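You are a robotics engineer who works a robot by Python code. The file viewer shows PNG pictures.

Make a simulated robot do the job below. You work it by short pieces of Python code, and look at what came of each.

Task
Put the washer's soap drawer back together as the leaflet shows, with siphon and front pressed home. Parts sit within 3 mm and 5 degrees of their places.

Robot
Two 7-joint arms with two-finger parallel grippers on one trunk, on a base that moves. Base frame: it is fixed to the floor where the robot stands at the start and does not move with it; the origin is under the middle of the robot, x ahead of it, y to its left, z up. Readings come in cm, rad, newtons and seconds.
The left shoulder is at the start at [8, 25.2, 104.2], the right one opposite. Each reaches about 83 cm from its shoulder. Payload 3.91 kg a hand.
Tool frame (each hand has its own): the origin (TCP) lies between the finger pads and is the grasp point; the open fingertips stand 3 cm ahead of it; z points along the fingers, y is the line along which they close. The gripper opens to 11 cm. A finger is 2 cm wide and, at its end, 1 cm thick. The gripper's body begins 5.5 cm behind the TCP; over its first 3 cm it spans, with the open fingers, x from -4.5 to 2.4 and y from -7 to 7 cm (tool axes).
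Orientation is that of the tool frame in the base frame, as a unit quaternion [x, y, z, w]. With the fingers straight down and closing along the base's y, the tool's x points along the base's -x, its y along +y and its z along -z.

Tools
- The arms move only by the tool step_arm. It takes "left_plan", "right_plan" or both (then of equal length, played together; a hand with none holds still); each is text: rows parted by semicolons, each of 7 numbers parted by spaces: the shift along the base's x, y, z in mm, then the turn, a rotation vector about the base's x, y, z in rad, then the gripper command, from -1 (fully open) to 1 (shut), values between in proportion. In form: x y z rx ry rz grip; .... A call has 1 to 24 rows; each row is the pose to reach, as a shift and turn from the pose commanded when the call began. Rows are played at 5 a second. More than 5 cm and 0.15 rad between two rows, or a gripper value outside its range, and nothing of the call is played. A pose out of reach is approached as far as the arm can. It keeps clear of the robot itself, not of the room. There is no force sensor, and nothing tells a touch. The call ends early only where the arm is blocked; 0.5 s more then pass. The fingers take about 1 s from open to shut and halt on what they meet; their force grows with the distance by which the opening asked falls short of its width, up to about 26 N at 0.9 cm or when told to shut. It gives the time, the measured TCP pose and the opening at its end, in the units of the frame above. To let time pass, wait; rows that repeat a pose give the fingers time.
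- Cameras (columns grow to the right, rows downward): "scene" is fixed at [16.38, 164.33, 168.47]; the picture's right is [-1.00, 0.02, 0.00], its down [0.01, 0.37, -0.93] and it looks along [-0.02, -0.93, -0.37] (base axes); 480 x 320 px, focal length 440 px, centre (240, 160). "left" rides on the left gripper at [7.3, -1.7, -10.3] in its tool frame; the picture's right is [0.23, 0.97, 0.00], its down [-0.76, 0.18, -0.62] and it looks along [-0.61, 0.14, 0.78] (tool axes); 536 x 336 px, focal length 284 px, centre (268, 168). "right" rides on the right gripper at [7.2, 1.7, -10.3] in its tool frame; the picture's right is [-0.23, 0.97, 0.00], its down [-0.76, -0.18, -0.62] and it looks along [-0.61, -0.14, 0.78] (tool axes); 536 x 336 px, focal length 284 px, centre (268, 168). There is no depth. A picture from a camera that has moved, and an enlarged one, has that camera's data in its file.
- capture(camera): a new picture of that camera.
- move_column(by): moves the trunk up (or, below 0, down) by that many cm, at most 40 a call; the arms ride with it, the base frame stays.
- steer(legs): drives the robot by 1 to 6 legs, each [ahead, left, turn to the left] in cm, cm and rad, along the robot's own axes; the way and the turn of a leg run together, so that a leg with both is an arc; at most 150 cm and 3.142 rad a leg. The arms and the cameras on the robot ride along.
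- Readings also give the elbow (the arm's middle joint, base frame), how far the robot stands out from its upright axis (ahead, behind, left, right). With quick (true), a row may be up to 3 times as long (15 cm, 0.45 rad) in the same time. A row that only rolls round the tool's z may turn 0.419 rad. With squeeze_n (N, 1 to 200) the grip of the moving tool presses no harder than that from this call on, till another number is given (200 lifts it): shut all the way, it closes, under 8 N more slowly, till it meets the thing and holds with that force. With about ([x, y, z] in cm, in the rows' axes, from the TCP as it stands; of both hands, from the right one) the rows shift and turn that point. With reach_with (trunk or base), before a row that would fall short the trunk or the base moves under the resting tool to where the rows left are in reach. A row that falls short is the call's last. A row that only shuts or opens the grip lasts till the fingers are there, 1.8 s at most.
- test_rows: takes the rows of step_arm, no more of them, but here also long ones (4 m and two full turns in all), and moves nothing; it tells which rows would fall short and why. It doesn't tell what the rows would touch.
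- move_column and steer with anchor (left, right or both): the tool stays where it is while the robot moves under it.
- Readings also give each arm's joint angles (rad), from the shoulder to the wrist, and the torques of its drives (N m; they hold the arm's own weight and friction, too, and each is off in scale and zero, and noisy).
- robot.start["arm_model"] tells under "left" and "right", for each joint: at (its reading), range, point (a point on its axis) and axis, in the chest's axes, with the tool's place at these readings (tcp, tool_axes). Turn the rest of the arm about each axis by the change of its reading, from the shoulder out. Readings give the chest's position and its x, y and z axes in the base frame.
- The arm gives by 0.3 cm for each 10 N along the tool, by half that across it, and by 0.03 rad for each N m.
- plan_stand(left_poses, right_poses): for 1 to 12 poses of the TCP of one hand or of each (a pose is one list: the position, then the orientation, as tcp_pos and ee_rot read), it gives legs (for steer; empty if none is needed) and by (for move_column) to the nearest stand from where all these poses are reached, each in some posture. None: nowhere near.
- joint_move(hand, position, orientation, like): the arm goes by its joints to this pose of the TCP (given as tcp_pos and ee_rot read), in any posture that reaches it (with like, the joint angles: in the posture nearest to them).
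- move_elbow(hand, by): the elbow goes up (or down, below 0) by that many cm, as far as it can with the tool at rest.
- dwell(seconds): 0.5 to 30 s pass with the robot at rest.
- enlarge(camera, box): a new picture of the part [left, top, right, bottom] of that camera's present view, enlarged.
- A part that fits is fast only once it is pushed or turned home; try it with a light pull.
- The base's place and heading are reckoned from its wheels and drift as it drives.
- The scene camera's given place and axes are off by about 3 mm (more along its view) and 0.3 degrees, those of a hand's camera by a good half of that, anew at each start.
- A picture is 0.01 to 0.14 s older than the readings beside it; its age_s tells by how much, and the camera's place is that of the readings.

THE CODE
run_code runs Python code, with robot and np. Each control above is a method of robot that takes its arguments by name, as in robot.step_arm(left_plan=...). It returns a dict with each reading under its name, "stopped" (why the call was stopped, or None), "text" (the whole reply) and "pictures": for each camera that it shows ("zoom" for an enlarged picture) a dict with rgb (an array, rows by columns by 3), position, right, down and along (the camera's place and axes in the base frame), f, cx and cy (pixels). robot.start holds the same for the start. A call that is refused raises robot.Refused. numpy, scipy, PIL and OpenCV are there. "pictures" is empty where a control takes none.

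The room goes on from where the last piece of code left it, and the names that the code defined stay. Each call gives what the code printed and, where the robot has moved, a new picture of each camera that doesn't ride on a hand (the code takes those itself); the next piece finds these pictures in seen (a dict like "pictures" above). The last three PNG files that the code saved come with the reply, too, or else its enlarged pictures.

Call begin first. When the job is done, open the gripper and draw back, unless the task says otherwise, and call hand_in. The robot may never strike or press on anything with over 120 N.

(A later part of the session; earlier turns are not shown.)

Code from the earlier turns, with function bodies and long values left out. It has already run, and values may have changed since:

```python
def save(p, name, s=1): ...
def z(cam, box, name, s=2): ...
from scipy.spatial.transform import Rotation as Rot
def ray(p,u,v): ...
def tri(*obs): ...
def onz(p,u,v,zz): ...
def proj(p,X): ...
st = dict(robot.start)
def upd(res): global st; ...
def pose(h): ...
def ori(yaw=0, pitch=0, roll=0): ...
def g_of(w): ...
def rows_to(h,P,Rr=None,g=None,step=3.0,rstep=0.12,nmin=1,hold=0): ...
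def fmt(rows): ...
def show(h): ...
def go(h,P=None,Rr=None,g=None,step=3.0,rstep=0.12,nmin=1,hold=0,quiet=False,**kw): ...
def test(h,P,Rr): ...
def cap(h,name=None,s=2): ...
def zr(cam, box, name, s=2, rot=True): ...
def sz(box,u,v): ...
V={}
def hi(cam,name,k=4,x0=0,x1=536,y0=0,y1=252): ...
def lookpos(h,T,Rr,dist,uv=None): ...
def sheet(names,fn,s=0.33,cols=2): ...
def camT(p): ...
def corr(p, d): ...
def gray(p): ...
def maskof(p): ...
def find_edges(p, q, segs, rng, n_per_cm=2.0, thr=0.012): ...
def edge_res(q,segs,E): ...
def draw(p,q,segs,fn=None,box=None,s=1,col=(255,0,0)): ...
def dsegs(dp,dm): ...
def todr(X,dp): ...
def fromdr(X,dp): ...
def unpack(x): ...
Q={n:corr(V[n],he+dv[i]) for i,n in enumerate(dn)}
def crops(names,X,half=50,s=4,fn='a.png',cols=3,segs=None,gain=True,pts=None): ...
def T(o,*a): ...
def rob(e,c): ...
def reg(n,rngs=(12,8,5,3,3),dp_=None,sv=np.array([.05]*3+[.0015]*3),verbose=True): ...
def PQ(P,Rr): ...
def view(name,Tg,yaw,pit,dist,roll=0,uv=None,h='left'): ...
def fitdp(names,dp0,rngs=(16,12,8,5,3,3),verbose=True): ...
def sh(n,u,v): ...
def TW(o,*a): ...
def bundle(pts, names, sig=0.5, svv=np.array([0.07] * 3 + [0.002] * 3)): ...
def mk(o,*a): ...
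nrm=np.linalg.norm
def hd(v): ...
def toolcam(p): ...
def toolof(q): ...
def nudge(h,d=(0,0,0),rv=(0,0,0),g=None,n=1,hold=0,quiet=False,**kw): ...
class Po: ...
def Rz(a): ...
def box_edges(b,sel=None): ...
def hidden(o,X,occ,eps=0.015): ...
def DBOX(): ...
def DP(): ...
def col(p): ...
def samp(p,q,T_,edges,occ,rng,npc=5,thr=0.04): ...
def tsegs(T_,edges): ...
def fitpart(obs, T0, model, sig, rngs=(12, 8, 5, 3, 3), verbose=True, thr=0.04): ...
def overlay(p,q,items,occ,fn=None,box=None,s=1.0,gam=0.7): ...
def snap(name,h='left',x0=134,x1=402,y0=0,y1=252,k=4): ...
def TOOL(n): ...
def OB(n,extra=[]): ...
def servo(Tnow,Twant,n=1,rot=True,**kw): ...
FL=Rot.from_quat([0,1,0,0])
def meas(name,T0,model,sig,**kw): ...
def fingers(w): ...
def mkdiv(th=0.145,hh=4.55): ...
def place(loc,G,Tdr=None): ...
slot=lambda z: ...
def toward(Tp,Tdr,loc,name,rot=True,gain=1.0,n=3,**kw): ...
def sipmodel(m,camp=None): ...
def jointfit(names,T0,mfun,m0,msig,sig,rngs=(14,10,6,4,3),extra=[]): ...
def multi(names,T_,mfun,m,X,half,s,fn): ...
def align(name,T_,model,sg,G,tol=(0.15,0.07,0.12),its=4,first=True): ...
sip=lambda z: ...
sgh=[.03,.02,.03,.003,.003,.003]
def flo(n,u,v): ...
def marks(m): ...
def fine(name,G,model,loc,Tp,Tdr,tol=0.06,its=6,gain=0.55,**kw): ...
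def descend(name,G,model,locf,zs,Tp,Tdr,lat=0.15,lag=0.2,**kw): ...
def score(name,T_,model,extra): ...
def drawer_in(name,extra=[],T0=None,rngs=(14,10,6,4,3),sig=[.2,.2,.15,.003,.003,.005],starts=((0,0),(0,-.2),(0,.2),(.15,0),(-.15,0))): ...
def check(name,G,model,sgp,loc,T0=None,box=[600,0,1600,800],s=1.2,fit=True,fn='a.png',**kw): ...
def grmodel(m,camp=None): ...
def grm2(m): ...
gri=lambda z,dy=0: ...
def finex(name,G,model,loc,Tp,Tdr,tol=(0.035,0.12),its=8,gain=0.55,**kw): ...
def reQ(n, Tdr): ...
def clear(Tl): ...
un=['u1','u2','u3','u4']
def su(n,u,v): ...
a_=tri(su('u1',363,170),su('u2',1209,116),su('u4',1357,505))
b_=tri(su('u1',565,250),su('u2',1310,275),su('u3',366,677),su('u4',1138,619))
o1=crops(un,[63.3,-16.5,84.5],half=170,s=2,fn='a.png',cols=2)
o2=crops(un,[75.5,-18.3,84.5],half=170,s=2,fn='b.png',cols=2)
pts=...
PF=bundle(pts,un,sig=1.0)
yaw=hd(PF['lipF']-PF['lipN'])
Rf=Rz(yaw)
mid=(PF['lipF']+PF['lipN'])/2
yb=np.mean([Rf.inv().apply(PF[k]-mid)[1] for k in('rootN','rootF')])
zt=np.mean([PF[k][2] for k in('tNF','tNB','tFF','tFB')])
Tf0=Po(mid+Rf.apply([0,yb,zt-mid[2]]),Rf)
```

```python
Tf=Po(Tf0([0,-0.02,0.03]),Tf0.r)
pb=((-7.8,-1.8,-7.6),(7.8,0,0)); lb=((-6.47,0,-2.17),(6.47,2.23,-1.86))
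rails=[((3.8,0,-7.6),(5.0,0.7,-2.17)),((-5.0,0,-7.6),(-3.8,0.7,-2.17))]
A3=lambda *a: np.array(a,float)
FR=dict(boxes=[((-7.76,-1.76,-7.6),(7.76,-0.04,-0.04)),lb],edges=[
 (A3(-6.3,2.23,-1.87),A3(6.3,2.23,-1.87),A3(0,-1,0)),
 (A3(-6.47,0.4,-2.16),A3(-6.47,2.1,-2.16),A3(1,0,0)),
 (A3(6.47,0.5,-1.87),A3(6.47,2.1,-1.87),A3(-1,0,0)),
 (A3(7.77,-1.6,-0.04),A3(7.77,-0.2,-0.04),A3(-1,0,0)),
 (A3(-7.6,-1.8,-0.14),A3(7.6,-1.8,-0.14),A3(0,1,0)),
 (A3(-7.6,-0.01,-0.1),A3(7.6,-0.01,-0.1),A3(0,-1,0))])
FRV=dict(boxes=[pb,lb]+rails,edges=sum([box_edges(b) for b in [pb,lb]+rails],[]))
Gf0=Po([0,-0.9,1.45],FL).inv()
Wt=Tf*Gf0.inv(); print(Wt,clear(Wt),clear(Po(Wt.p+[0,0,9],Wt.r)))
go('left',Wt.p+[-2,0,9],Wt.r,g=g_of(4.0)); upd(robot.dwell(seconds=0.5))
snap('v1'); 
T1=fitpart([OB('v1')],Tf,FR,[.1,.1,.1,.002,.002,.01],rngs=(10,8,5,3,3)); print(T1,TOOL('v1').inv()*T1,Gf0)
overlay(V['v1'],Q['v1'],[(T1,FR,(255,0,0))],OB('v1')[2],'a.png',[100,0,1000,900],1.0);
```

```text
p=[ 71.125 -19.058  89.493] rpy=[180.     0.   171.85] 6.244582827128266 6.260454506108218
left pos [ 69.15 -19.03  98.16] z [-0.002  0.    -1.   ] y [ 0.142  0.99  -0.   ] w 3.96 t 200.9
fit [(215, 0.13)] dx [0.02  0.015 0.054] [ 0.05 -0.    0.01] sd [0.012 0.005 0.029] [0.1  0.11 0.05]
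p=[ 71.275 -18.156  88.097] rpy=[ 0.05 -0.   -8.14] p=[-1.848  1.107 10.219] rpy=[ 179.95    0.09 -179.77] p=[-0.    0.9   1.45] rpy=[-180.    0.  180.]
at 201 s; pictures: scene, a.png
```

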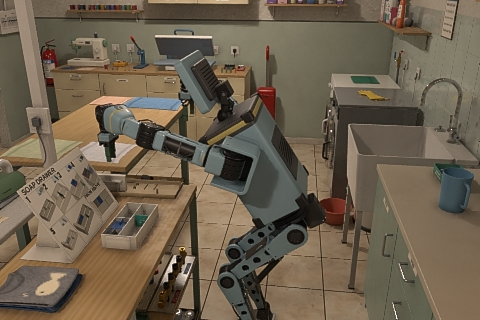

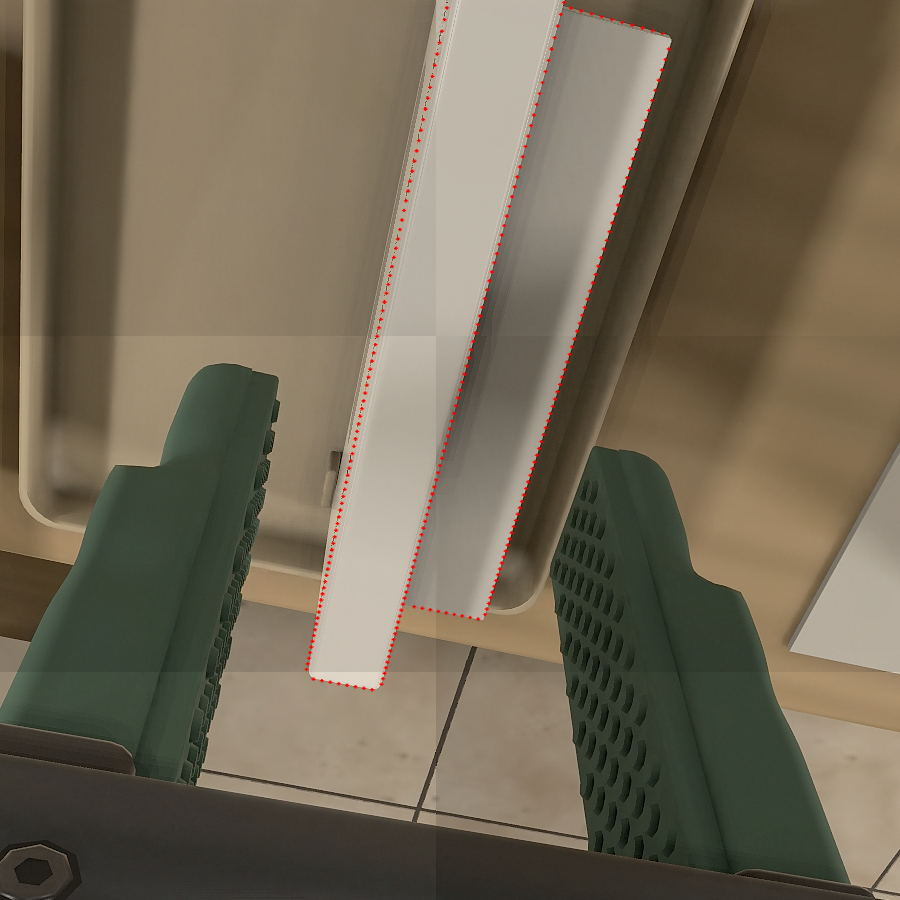

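```python
def align2(name,T_,G,tol,its=4,first=True):
    for it in range(its):
        Tl=TOOL(name); e=(Tl.inv()*T_).p-G.p
        if np.all(np.abs(e)<tol): break
        nudge('left',Tl.r.apply(e*(1.0 if (it==0 and first) else 0.65)),n=max(2,int(nrm(e)/0.6)),quiet=True)
        snap(name); T_=fitpart([OB(name)],Tf,FR,[.12,.15,.1,.002,.002,.01],rngs=(16,12,8,5,3,3),verbose=False); print('in tool',TOOL(name).inv()*T_,'world',T_.p)
    return T_
Tf=Po((Tf.p+T1.p)/2,Tf.r)
T1=align2('v1',T1,Po([0,0.9,4.0],FL),(0.15,0.12,0.3),its=3)
overlay(V['v1'],Q['v1'],[(T1,FR,(255,0,0))],OB('v1')[2],'a.png',[100,0,1000,900],0.8);
T1=align2('v1',T1,Po([0,0.9,1.5],FL),(0.2,0.07,0.12),its=4)
overlay(V['v1'],Q['v1'],[(T1,FR,(255,0,0))],OB('v1')[2],'b.png',[100,0,1000,900],1.0);
```

```text
in tool p=[-0.036  0.777  4.18 ] rpy=[-179.97    0.08 -179.73] world [ 71.263 -18.253  88.085]
in tool p=[0.013 0.85  3.988] rpy=[ 179.95    0.04 -179.71] world [ 71.119 -18.134  88.063]
in tool p=[-0.151  0.866  1.472] rpy=[ 179.96    0.05 -179.73] world [ 71.246 -18.287  88.216]
at 206 s; pictures: scene, a.png, b.png
```

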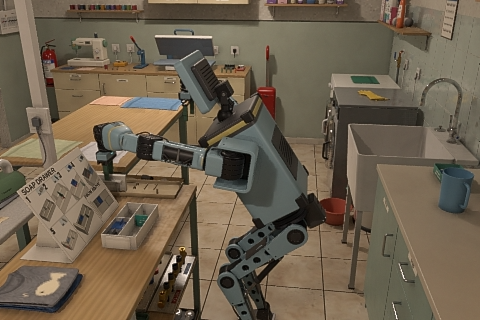

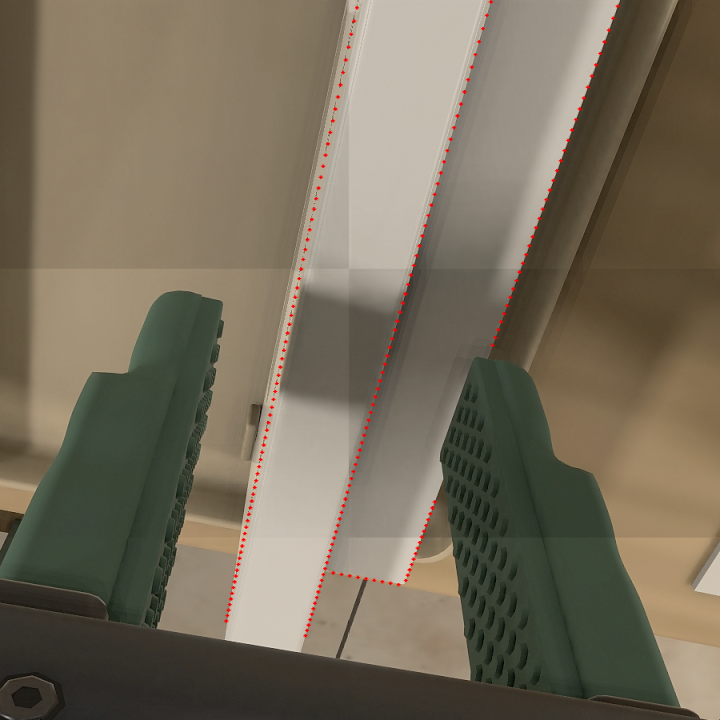

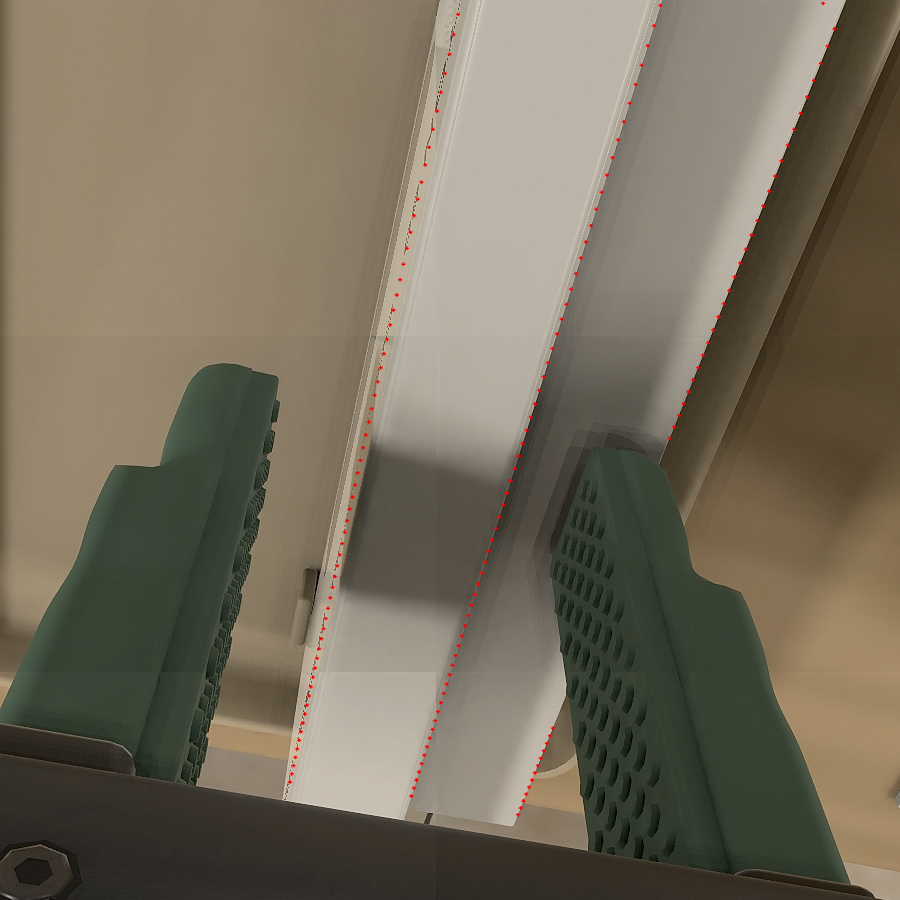

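```python
def fingers(w):
    B=[((-4.5,-8,-12),(2.36,8,-5.5))]
    for s in(-1,1):
        for (y1,z0,z1) in((1.25,0.2,3.15),(1.9,-5.5,0.9)):
            ys=sorted([s*(w/2-0.06),s*(w/2+y1)]); B.append(((-1.15,ys[0],z0),(1.15,ys[1],z1)))
    return B
FR2=dict(boxes=FR['boxes'],edges=[e for i,e in enumerate(FR['edges']) if i!=4])
T1=fitpart([OB('v1')],T1,FR2,[.2,.15,.06,.002,.002,.01],rngs=(12,8,5,3,3)); print(TOOL('v1').inv()*T1)
nudge('left',g=g_of(2.3),hold=2)
nudge('left',g=1.0,hold=3)
snap('v2'); T2=fitpart([OB('v2')],TOOL('v2')*TOOL('v1').inv()*T1,FR2,[.1,.1,.06,.003,.002,.01]); print(TOOL('v2').inv()*T2)
overlay(V['v2'],Q['v2'],[(T2,FR,(255,0,0))],OB('v2')[2],'a.png',[100,0,1000,900],1.0);
nudge('left',(0,0,1.5),n=5)
nudge('left',(0,0,3.5),n=5)
snap('v3'); T3=fitpart([OB('v3')],TOOL('v3')*TOOL('v2').inv()*T2,FR2,[.1,.1,.06,.003,.003,.01]); Gf=TOOL('v3').inv()*T3; print(Gf)
overlay(V['v3'],Q['v3'],[(T3,FR,(255,0,0))],OB('v3')[2],'b.png',[100,0,1000,900],1.0);
z('scene',[85,140,160,210],'c.png',2);
```

```text
fit [(92, 0.04)] dx [-0.     0.004 -0.012] [-0.01  0.    0.  ] sd [0.2   0.01  0.041] [0.1  0.11 0.05]
p=[-0.151  0.87   1.484] rpy=[ 179.94    0.05 -179.73]
left pos [ 71.09 -19.16  89.6 ] z [ 0.     0.002 -1.   ] y [0.138 0.99  0.002] w 2.25 t 206.6
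left pos [ 71.09 -19.17  89.6 ] z [ 0.     0.002 -1.   ] y [0.138 0.99  0.002] w 1.65 t 207.8
fit [(75, 0.2)] dx [ 0.    -0.046  0.063] [ 0.17  0.01 -0.  ] sd [0.1   0.01  0.046] [0.14 0.11 0.06]
p=[-0.151  0.824  1.421] rpy=[-179.88    0.03 -179.73]
left pos [ 71.02 -19.24  91.23] z [ 0.     0.002 -1.   ] y [0.138 0.99  0.002] w 1.65 t 209.2
left pos [ 71.04 -19.22  94.5 ] z [ 0.     0.002 -1.   ] y [0.14  0.99  0.002] w 1.65 t 210.7
fit [(74, 0.03)] dx [ 0.    -0.004  0.011] [0.03 0.   0.02] sd [0.1   0.01  0.045] [0.14 0.17 0.07]
p=[-0.151  0.82   1.41 ] rpy=[-179.86    0.03 -179.75]
at 211 s; pictures: scene, a.png, b.png, c.png
```

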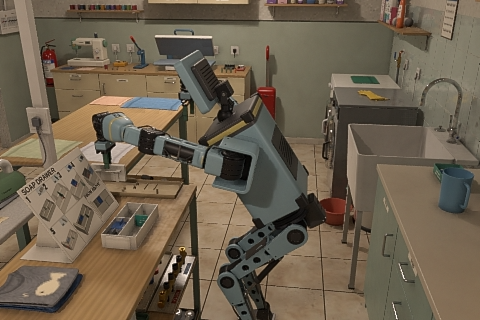

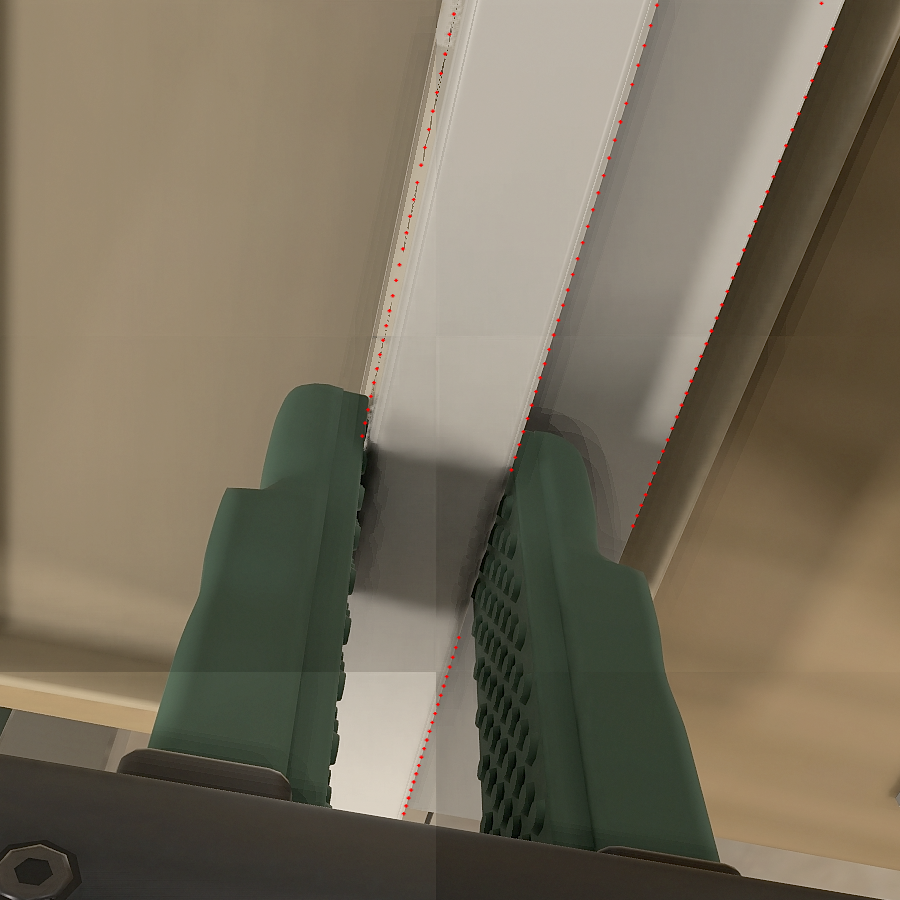

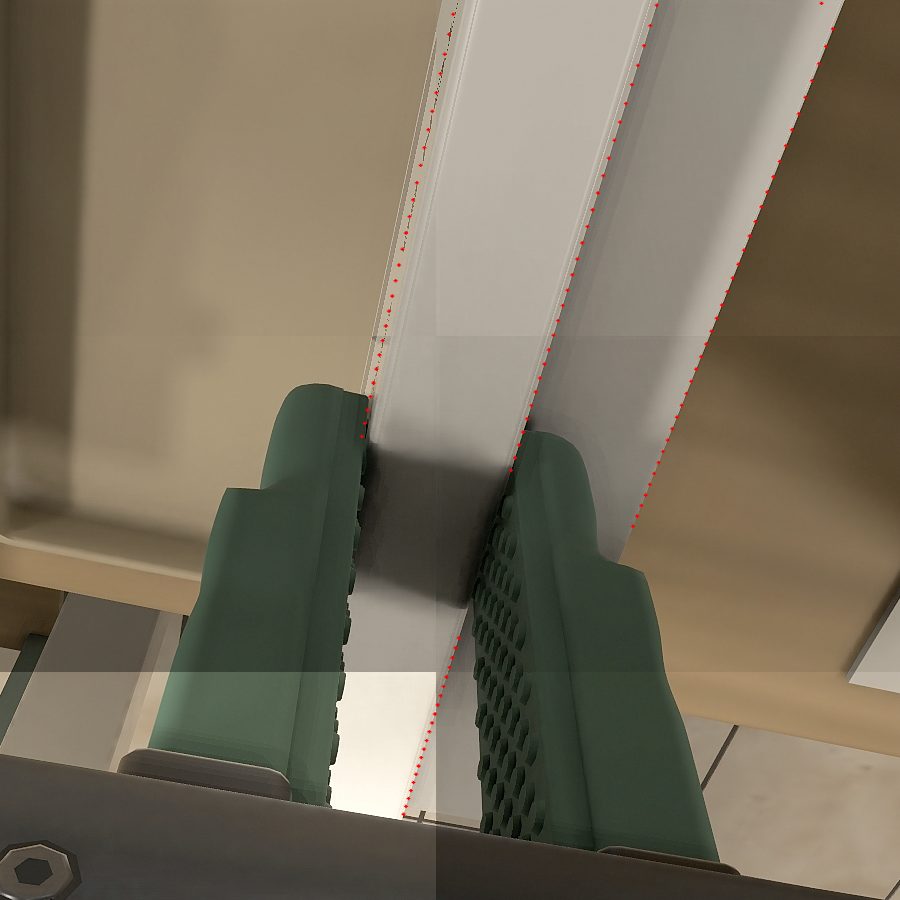

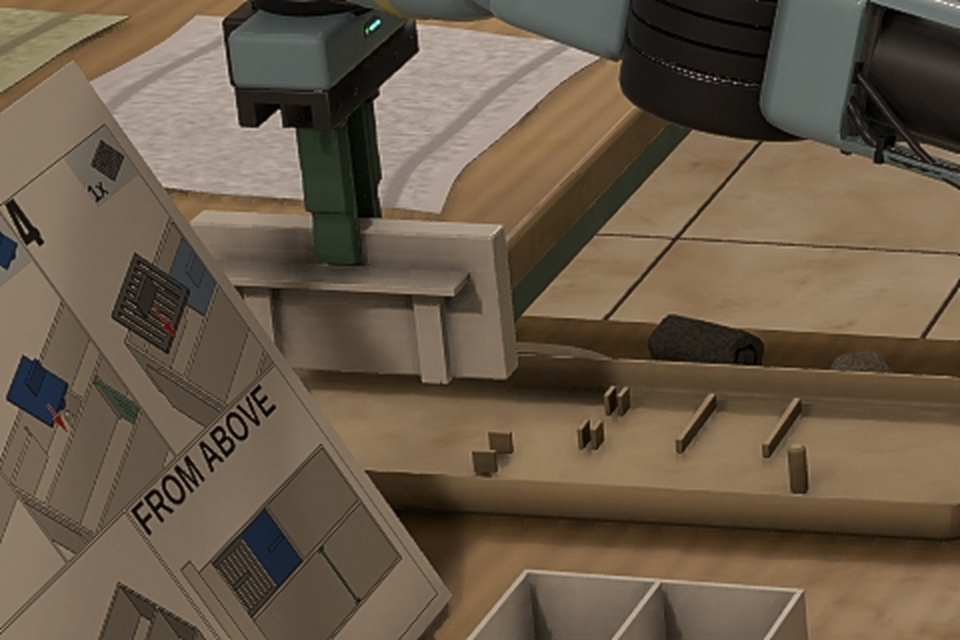

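```python
tc=toolcam(V['v1'])
for uv in ((100+425,813.5),(100+510,825.5)): print(onz(tc,*uv,1.484+1.87))
xf=np.mean([onz(tc,*uv,1.484+1.87)[0] for uv in ((100+425,813.5),(100+510,825.5))])+6.47; print(xf)
Gf=Po([xf,0.867,1.484],Rot.from_euler('xyz',[179.97,0.05,-179.74],degrees=True))
fro=lambda z: Po([6.56,26.0,z],Rz(180))
Wt=place(fro(8.6),Gf); print(Wt,clear(Wt))
go('left',[66,-19,100],ori(-8))
go('left',[54,-12,101],ori(-30))
go('left',[52,8,101],ori(-100))
go('left',[54,27,101],ori(-180))
go('left',[Wt.p[0],Wt.p[1],99],Wt.r,step=1.5); upd(robot.dwell(seconds=0.5))
go('left',Wt.p,Wt.r,step=1.0)
print(st['left_joint angles'],st['left_elbow'])
kw=dict(box=[500,0,2144,1000],s=0.85,fit=False)
Tp,Tdr=check('w1',Gf,FR,sgh,fro(8.6),**kw)
z('scene',[85,170,175,260],'c.png',2);
```

```text
[-6.472  1.501  3.354]
[-6.424  3.007  3.354]
0.021704514747745485
p=[56.312 30.7   95.384] rpy=[179.97  -0.05  -9.61] 14.21276995793325
left pos [ 65.92 -19.03  99.78] z [ 0.     0.002 -1.   ] y [0.138 0.99  0.002] w 1.65 t 211.7
left pos [ 53.84 -11.78 101.31] z [ 0.005 -0.004 -1.   ] y [ 0.506  0.863 -0.   ] w 1.65 t 213.1
left pos [ 52.17   7.76 101.04] z [ 0.     0.003 -1.   ] y [ 0.986 -0.168 -0.   ] w 1.65 t 215.7
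left pos [ 54.08  26.87 100.83] z [ 0.004  0.004 -1.   ] y [-0.004 -1.    -0.004] w 1.65 t 218.5
left pos [56.14 30.97 98.88] z [-0.004 -0.002 -1.   ] y [-0.165 -0.986  0.002] w 1.65 t 219.7
left pos [56.4  30.71 95.32] z [ 0.004 -0.    -1.   ] y [-0.171 -0.985 -0.   ] w 1.65 t 221.5
[2.325, 1.438, -1.491, 1.737, 1.637, -1.817, -2.834] [28.74, 41.53, 106.81]
drawer inliers 624
 hand p=[0.022 0.867 1.484] rpy=[ 179.97    0.05 -179.74] | drawer p=[45.313  5.19  85.287] rpy=[-0.01 -0.06 -9.75] 
 part in drawer p=[ 6.78  26.02   8.653] rpy=[ -0.01   0.22 179.68]  err [0.22  0.02  0.053]
at 221 s; pictures: scene, a.png, c.png
```

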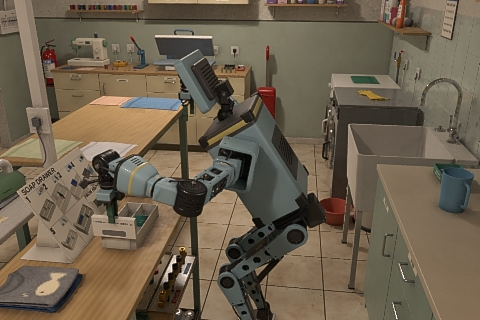

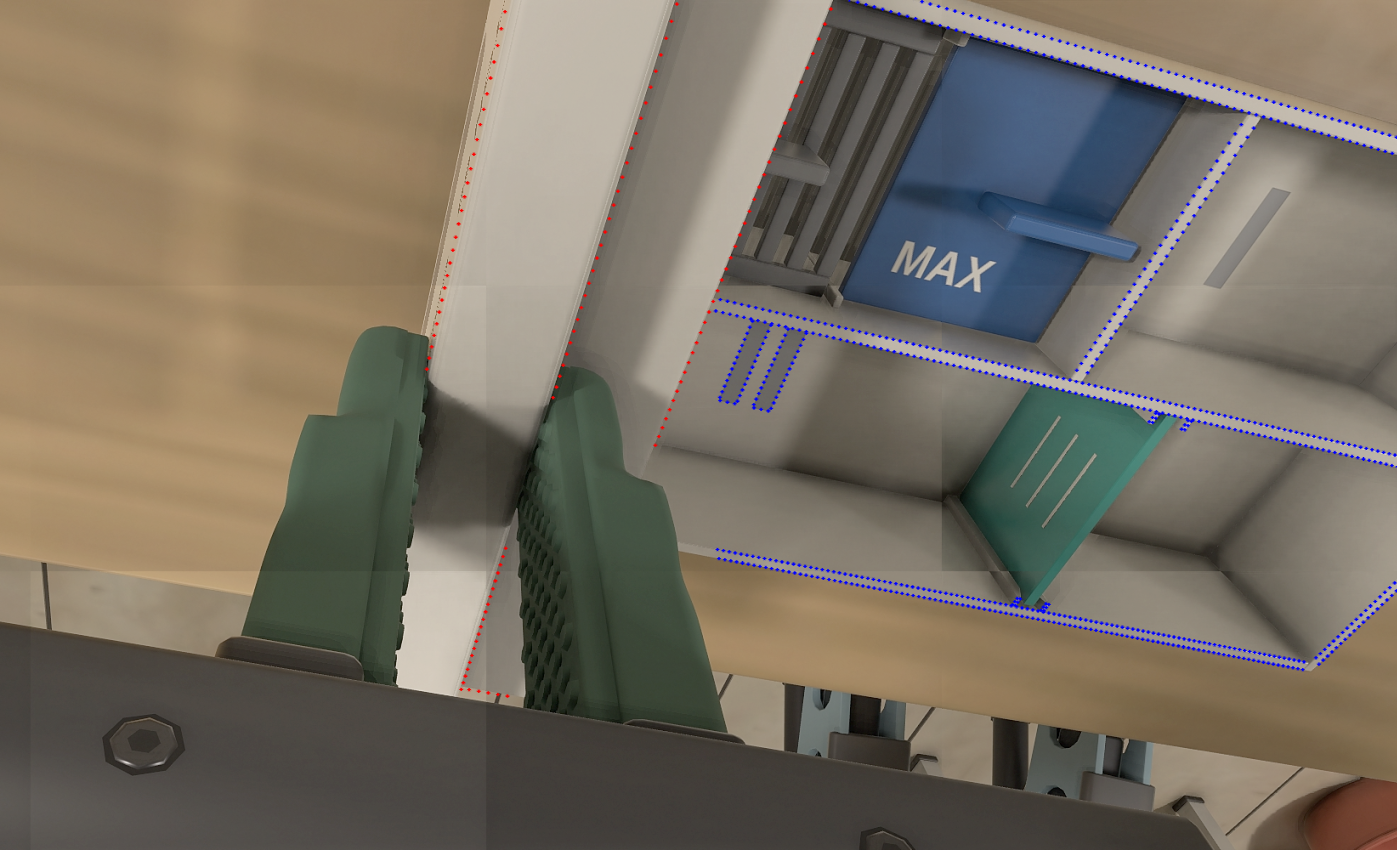

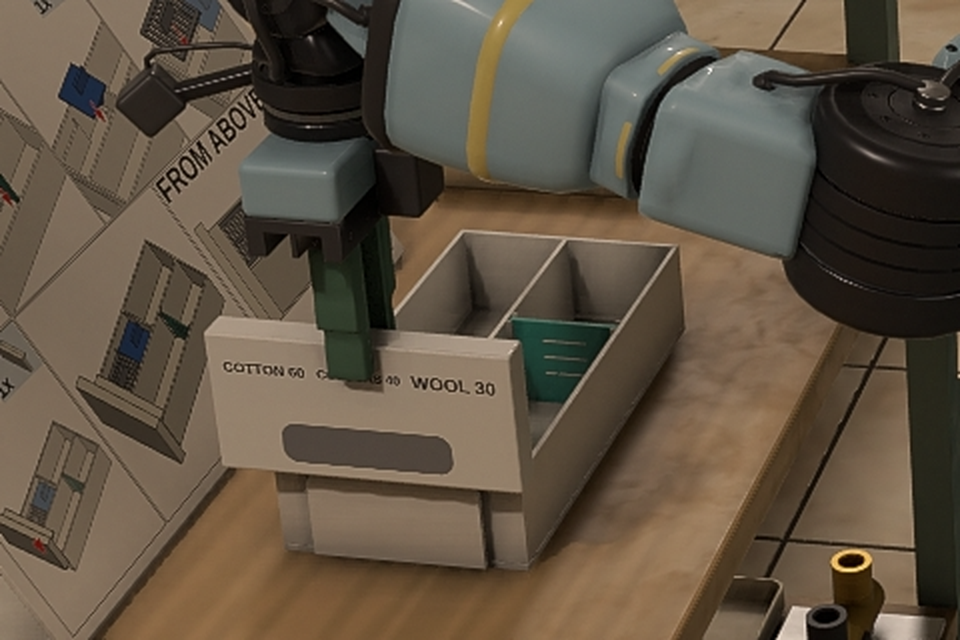

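```python
dp=np.array([45.31,5.27,85.28,np.radians(-9.78)])
Tq=fitpart([OB('w1')],TOOL('w1')*Gf,FR2,[.02,.1,.01,.001,.001,.005],rngs=(6,4,3)); Gf=TOOL('w1').inv()*Tq; print(Gf)
Tp=Tq
test('left',pose('left')[0]-[0,0,7.5],pose('left')[1])
toward(Tp,Tdr,fro(7.9),'w1',rot=True,n=4,gain=0.8)
Tp,Tdr=check('w2',Gf,FR,sgh,fro(7.9),**kw)
Tp,Tdr=finex('w2',Gf,FR,fro(7.9),Tp,Tdr,tol=(0.1,0.045),**kw)
z('scene',[95,205,155,255],'c.png',2);
```

```text
fit [(76, 0.41)] dx [-0.002 -0.029  0.003] [ 0.03  0.01 -0.01] sd [0.02  0.005 0.01 ] [0.05 0.06 0.06]
p=[0.024 0.838 1.481] rpy=[-180.      0.04 -179.73]
every row is in reach
move [-0.18  -0.01  -0.755] [0.06 0.22 0.34]
drawer inliers 611
 hand p=[0.024 0.838 1.481] rpy=[-180.      0.04 -179.73] | drawer p=[45.254  5.328 85.341] rpy=[-0.03 -0.03 -9.61] 
 part in drawer p=[ 6.514 25.981  8.034] rpy=[   0.05    0.26 -179.95]  err [-0.046 -0.019  0.134]
at 223 s; pictures: scene, a.png, c.png
```

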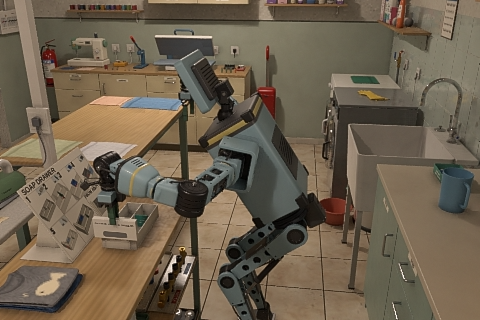

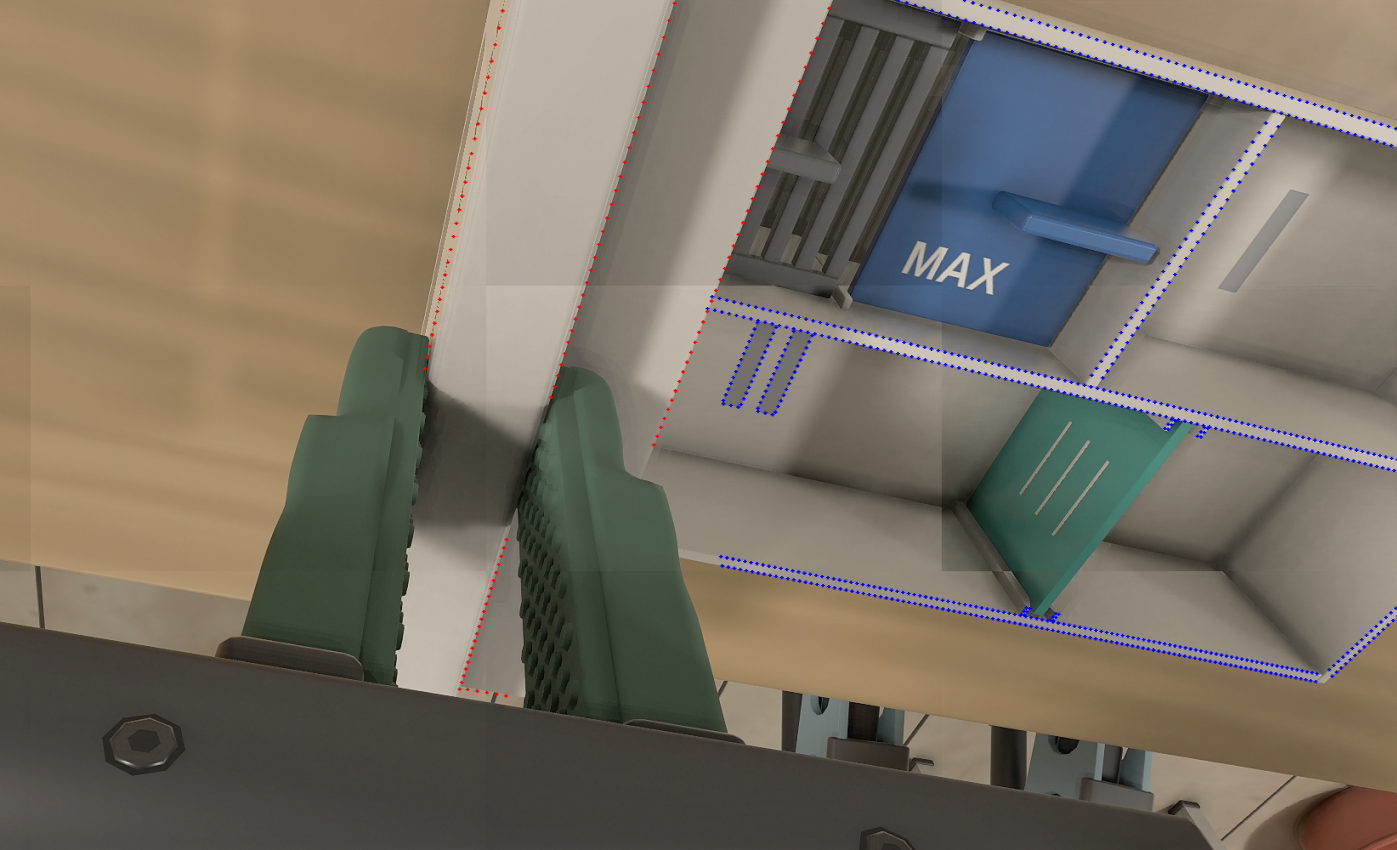

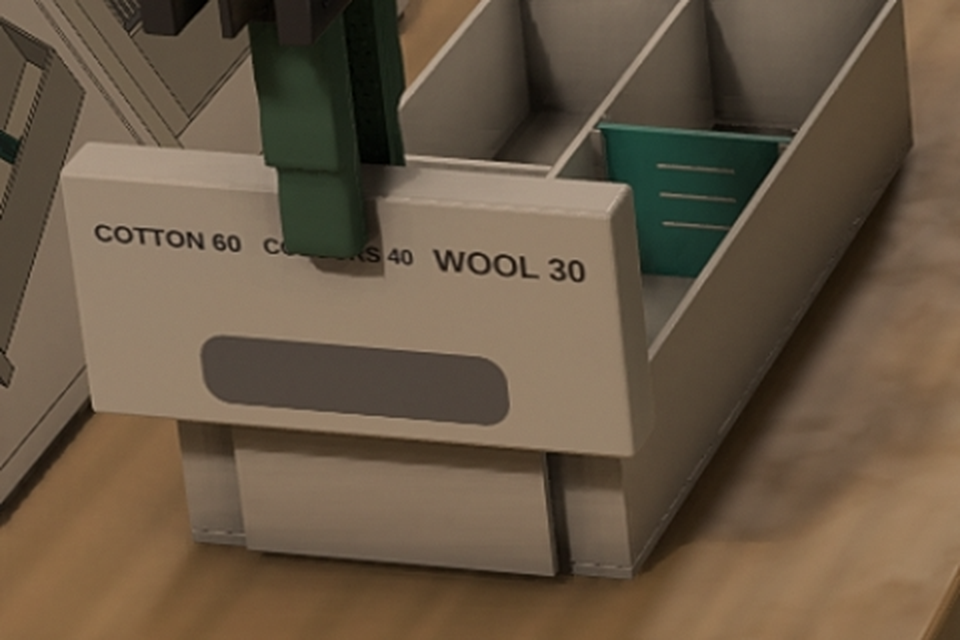

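```python
fro2=lambda z: Po([6.56,26.04,z],Rz(180))
nudge('left',Tdr.r.apply([0.02,0.05,-0.2]),n=3,quiet=True)
Tp,Tdr=check('w2',Gf,FR,sgh,fro2(7.8),**kw)
Tp,Tdr=finex('w2',Gf,FR,fro2(7.8),Tp,Tdr,tol=(0.12,0.05),**kw)
def fdesc(zs,Tp,Tdr,name='w3'):
    for zt in zs:
        cur=(Tdr.inv()*Tp).p[2]
        nudge('left',(0,0,zt-cur),n=max(3,int(abs(zt-cur)/0.2)),quiet=True); print('to',zt,st['left_joint torques'])
        Tp,Tdr=check(name,Gf,FR,sgh,fro(zt),**kw)
        e=(Tdr.inv()*Tp).p-fro(zt).p
        if e[2]>0.22 or abs(e[1])>0.16 or abs(e[0])>0.25: print('HALT'); break
    return Tp,Tdr
Tp,Tdr=fdesc([7.4,7.0,6.5],Tp,Tdr)
z('scene',[95,205,155,255],'c.png',2);
```

```text
drawer inliers 608
 hand p=[0.024 0.838 1.481] rpy=[-180.      0.04 -179.73] | drawer p=[45.332  5.216 85.224] rpy=[-0.02 -0.05 -9.71] 
 part in drawer p=[ 6.49  26.131  7.865] rpy=[   0.05    0.23 -179.84]  err [-0.07   0.091  0.065]
nudge [ 0.03  -0.056  0.   ]
drawer inliers 608
 hand p=[0.024 0.838 1.481] rpy=[-180.      0.04 -179.73] | drawer p=[45.245  5.258 85.386] rpy=[-0.09  0.09 -9.69] 
 part in drawer p=[ 6.603 26.057  7.85 ] rpy=[  -0.02    0.2  -179.88]  err [0.043 0.017 0.05 ]
to 7.4 [11.52, -1.05, 9.55, 1.01, 0.21, 0.03, 0.24]
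drawer inliers 598
 hand p=[0.024 0.838 1.481] rpy=[-180.      0.04 -179.73] | drawer p=[45.245  5.251 85.209] rpy=[-0.11  0.01 -9.67] 
 part in drawer p=[ 6.627 26.07   7.556] rpy=[   0.05    0.26 -179.85]  err [0.067 0.07  0.156]
to 7.0 [11.59, -0.84, 9.64, 1.03, 0.22, 0.03, 0.24]
drawer inliers 586
 hand p=[0.024 0.838 1.481] rpy=[-180.      0.04 -179.73] | drawer p=[45.275  5.163 85.299] rpy=[-0.07  0.07 -9.66] 
 part in drawer p=[ 6.648 26.068  6.836] rpy=[   0.04    0.22 -179.86]  err [ 0.088  0.068 -0.164]
to 6.5 [11.34, -0.79, 9.59, 1.11, 0.17, 0.08, 0.3]
drawer inliers 584
 hand p=[0.024 0.838 1.481] rpy=[-180.      0.04 -179.73] | drawer p=[45.373  5.231 85.284] rpy=[-0.08  0.09 -9.66] 
 part in drawer p=[ 6.695 26.086  6.614] rpy=[   0.04    0.17 -179.84]  err [0.135 0.086 0.114]
at 227 s; pictures: scene, a.png, c.png
```

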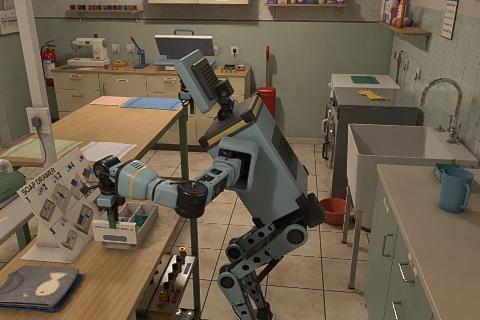

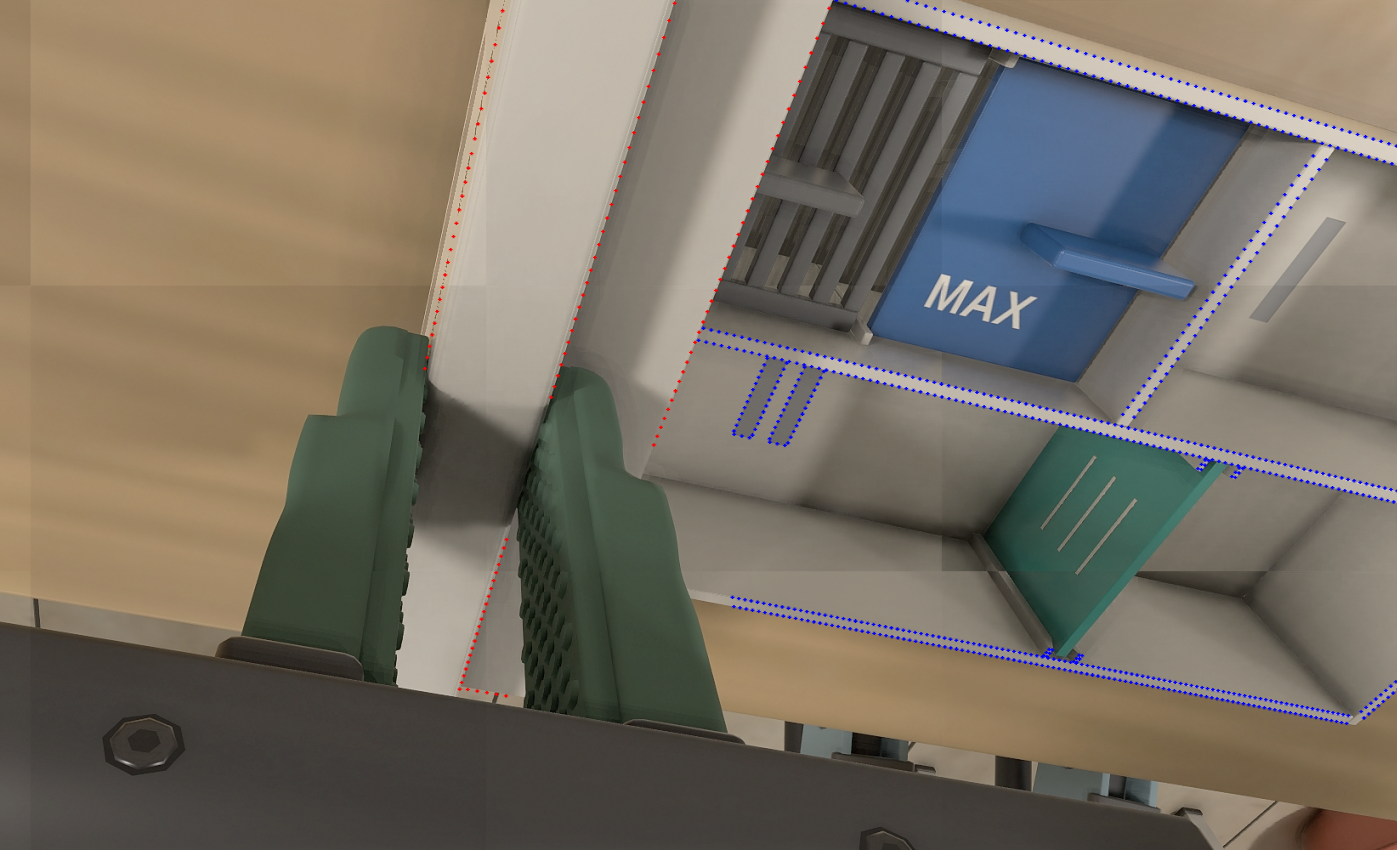

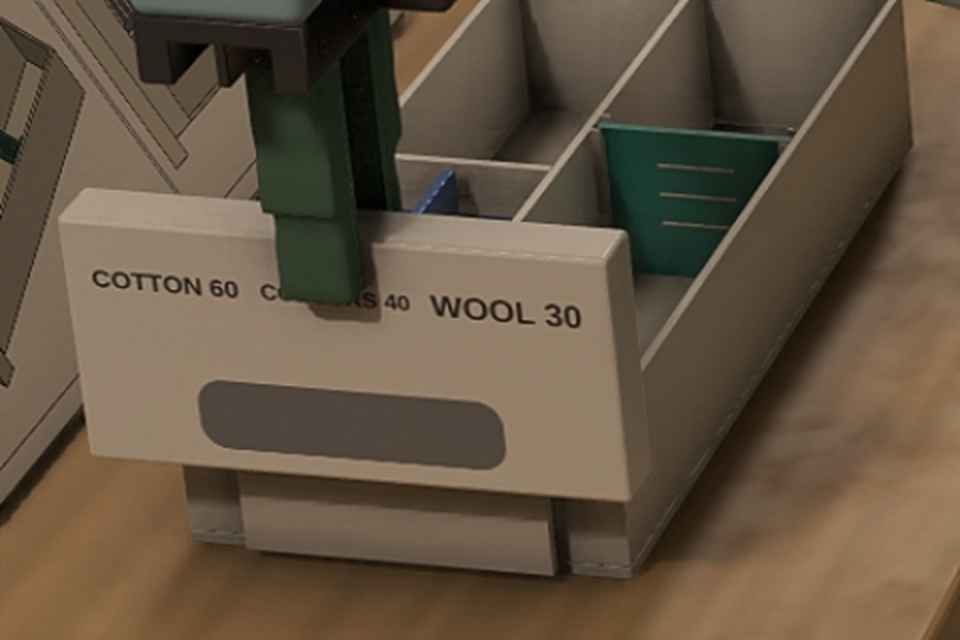

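```python
nudge('left',Tdr.r.apply([-0.1,-0.05,-0.3]),n=3,quiet=True)
Tp,Tdr=check('w3',Gf,FR,sgh,fro(6.3),**kw)
Tp,Tdr=fdesc([5.4,4.4,3.5,2.9],Tp,Tdr)
z('scene',[95,205,155,255],'c.png',2);
```

```text
drawer inliers 567
 hand p=[0.024 0.838 1.481] rpy=[-180.      0.04 -179.73] | drawer p=[45.313  5.232 85.403] rpy=[-0.11  0.36 -9.45] 
 part in drawer p=[ 6.596 26.061  6.215] rpy=[  0.03   0.2  179.97]  err [ 0.036  0.061 -0.085]
to 5.4 [11.16, -0.4, 9.6, 0.98, 0.19, 0.07, 0.21]
drawer inliers 560
 hand p=[0.024 0.838 1.481] rpy=[-180.      0.04 -179.73] | drawer p=[45.204  5.17  85.348] rpy=[-0.06  0.1  -9.53] 
 part in drawer p=[ 6.657 26.061  5.364] rpy=[  0.06  -0.13 179.94]  err [ 0.097  0.061 -0.036]
to 4.4 [11.2, -1.05, 9.52, 1.22, 0.22, -0.02, 0.24]
drawer inliers 541
 hand p=[0.024 0.838 1.481] rpy=[-180.      0.04 -179.73] | drawer p=[45.305  5.255 85.281] rpy=[ 0.01 -0.   -9.53] 
 part in drawer p=[ 6.683 26.058  4.472] rpy=[  0.06  -0.07 179.98]  err [0.123 0.058 0.072]
to 3.5 [11.27, 0.14, 9.75, 1.3, 0.22, -0.06, 0.29]
drawer inliers 501
 hand p=[0.024 0.838 1.481] rpy=[-180.      0.04 -179.73] | drawer p=[45.311  5.239 85.285] rpy=[-0.   -0.05 -9.53] 
 part in drawer p=[ 6.637 26.06   3.342] rpy=[  0.1   -0.12 179.94]  err [ 0.077  0.06  -0.158]
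to 2.9 [11.17, -0.19, 9.6, 0.95, 0.18, 0.07, 0.24]
drawer inliers 496
 hand p=[0.024 0.838 1.481] rpy=[-180.      0.04 -179.73] | drawer p=[45.345  5.103 85.245] rpy=[ 0.01  0.03 -9.46] 
 part in drawer p=[ 6.632 26.066  2.983] rpy=[  0.1   -0.13 179.91]  err [0.072 0.066 0.083]
at 232 s; pictures: scene, a.png, c.png
```

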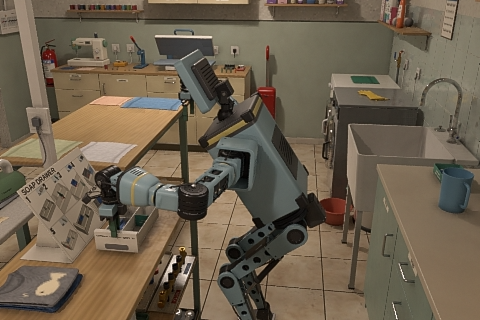

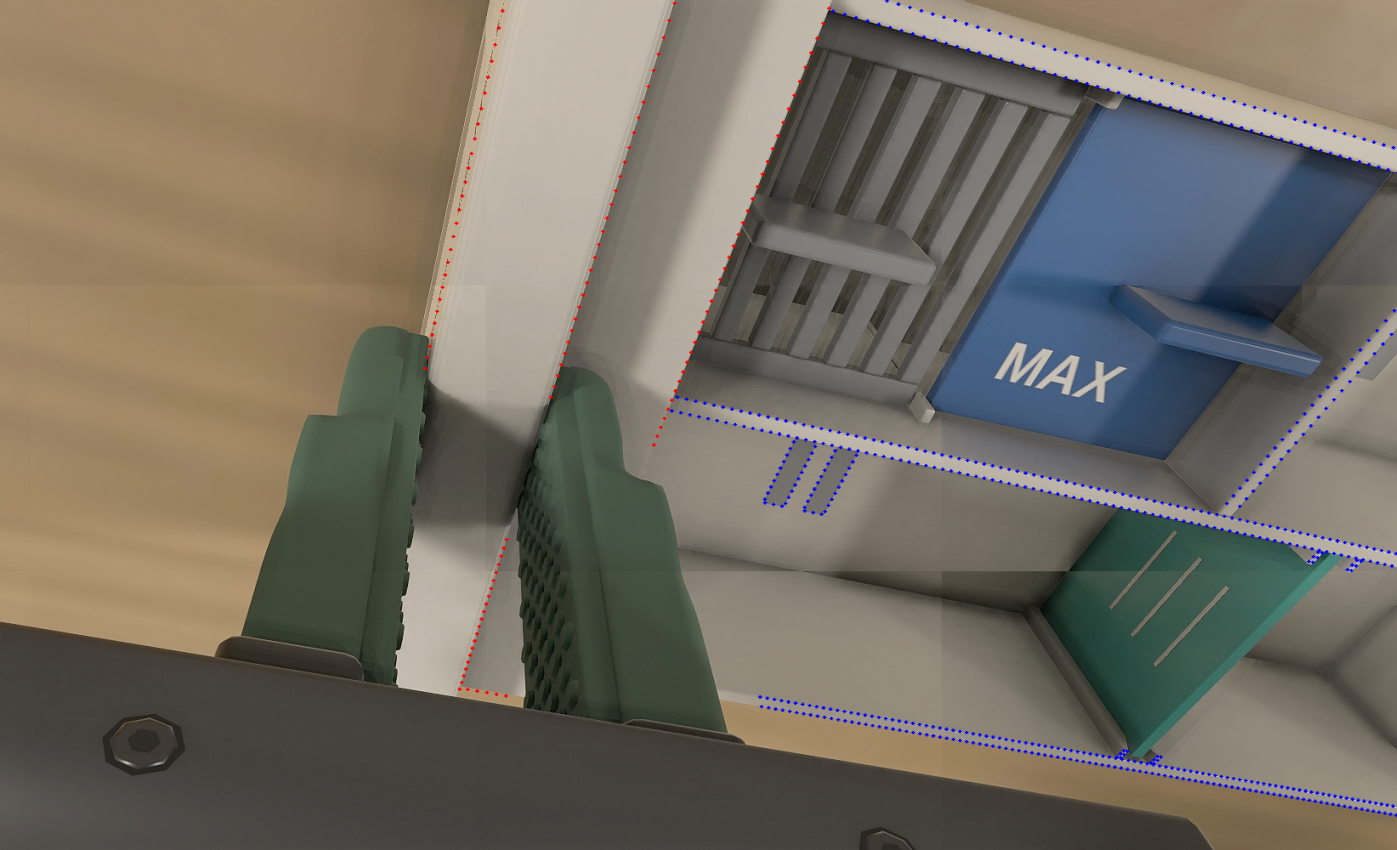

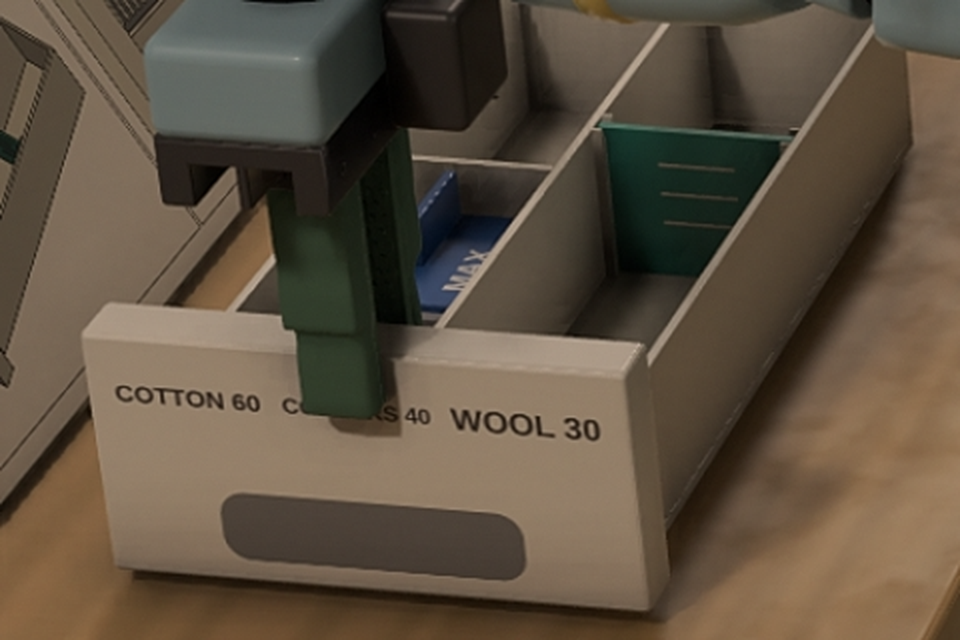

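```python
cz=2.9
for k in range(7):
    nudge('left',(0,0,-0.25),n=3,quiet=True); cz-=0.25
    print('commanded',round(cz,2),st['left_tcp_pos'],st['left_joint torques'])
    Tp,Tdr=check('w4',Gf,FR,sgh,fro(2.17),**kw)
Tq=fitpart([OB('w4')],TOOL('w4')*Gf,FR2,[.02,.03,.1,.003,.003,.005],rngs=(8,6,4,3)); print(TOOL('w4').inv()*Tq, Tdr.inv()*Tq)
z('scene',[95,205,155,255],'c.png',2);
```

```text
commanded 2.65 [56.2, 30.79, 89.6] [11.05, -0.1, 9.55, 0.69, 0.18, 0.05, 0.19]
drawer inliers 483
 hand p=[0.024 0.838 1.481] rpy=[-180.      0.04 -179.73] | drawer p=[45.307  5.156 85.344] rpy=[-0.01  0.06 -9.48] 
 part in drawer p=[ 6.629 26.108  2.792] rpy=[  0.09  -0.11 179.95]  err [0.069 0.108 0.622]
commanded 2.4 [56.13, 30.76, 89.43] [11.15, 0.29, 9.66, 0.94, 0.18, 0.06, 0.26]
drawer inliers 468
 hand p=[0.024 0.838 1.481] rpy=[-180.      0.04 -179.73] | drawer p=[45.202  5.183 85.369] rpy=[-0.08  0.12 -9.51] 
 part in drawer p=[ 6.64  26.106  2.554] rpy=[  0.09  -0.11 179.92]  err [0.08  0.106 0.384]
commanded 2.15 [56.1, 30.63, 89.23] [8.83, 0.66, 7.89, 1.6, 0.7, -0.56, 0.28]
drawer inliers 464
 hand p=[0.024 0.838 1.481] rpy=[-180.      0.04 -179.73] | drawer p=[45.253  5.186 85.22 ] rpy=[ 0.03 -0.04 -9.51] 
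 part in drawer p=[ 6.663 26.054  2.531] rpy=[ -0.23   0.04 179.93]  err [0.103 0.054 0.361]
commanded 1.9 [56.09, 30.63, 89.23] [5.56, -0.25, 5.57, 2.75, 1.06, -0.03, 0.3]
drawer inliers 466
 hand p=[0.024 0.838 1.481] rpy=[-180.      0.04 -179.73] | drawer p=[45.252  5.186 85.215] rpy=[ 0.03 -0.05 -9.5 ] 
 part in drawer p=[ 6.663 26.05   2.531] rpy=[ -0.23   0.03 179.93]  err [0.103 0.05  0.361]
commanded 1.65 [56.09, 30.62, 89.23] [3.93, -1.53, 3.71, 1.82, 0.99, 0.37, 0.31]
drawer inliers 469
 hand p=[0.024 0.838 1.481] rpy=[-180.      0.04 -179.73] | drawer p=[45.253  5.172 85.225] rpy=[ 0.02 -0.03 -9.49] 
 part in drawer p=[ 6.662 26.049  2.53 ] rpy=[ -0.23   0.04 179.93]  err [0.102 0.049 0.36 ]
commanded 1.4 [56.08, 30.61, 89.22] [0.63, -0.12, 1.55, 2.45, 0.82, 0.32, 0.23]
drawer inliers 467
 hand p=[0.024 0.838 1.481] rpy=[-180.      0.04 -179.73] | drawer p=[45.222  5.291 85.383] rpy=[-0.05  0.05 -9.56] 
 part in drawer p=[ 6.657 26.053  2.528] rpy=[ -0.18   0.14 179.93]  err [0.097 0.053 0.358]
commanded 1.15 [56.07, 30.61, 89.22] [-0.96, -0.29, 0.11, 2.73, 0.85, 0.45, 0.27]
drawer inliers 466
 hand p=[0.024 0.838 1.481] rpy=[-180.      0.04 -179.73] | drawer p=[45.231  5.223 85.252] rpy=[ 0.01 -0.01 -9.46] 
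 part in drawer p=[ 6.655 26.052  2.524] rpy=[ -0.16   0.32 179.92]  err [0.095 0.052 0.354]
fit [(73, 0.05)] dx [ 0.    -0.001 -0.   ] [ 0.   -0.02  0.12] sd [0.02  0.012 0.054] [0.15 0.17 0.07]
p=[0.024 0.837 1.481] rpy=[-179.99    0.06 -179.84] p=[ 6.655 26.053  2.524] rpy=[  -0.15    0.3  -179.96]
at 238 s; pictures: scene, a.png, c.png
```

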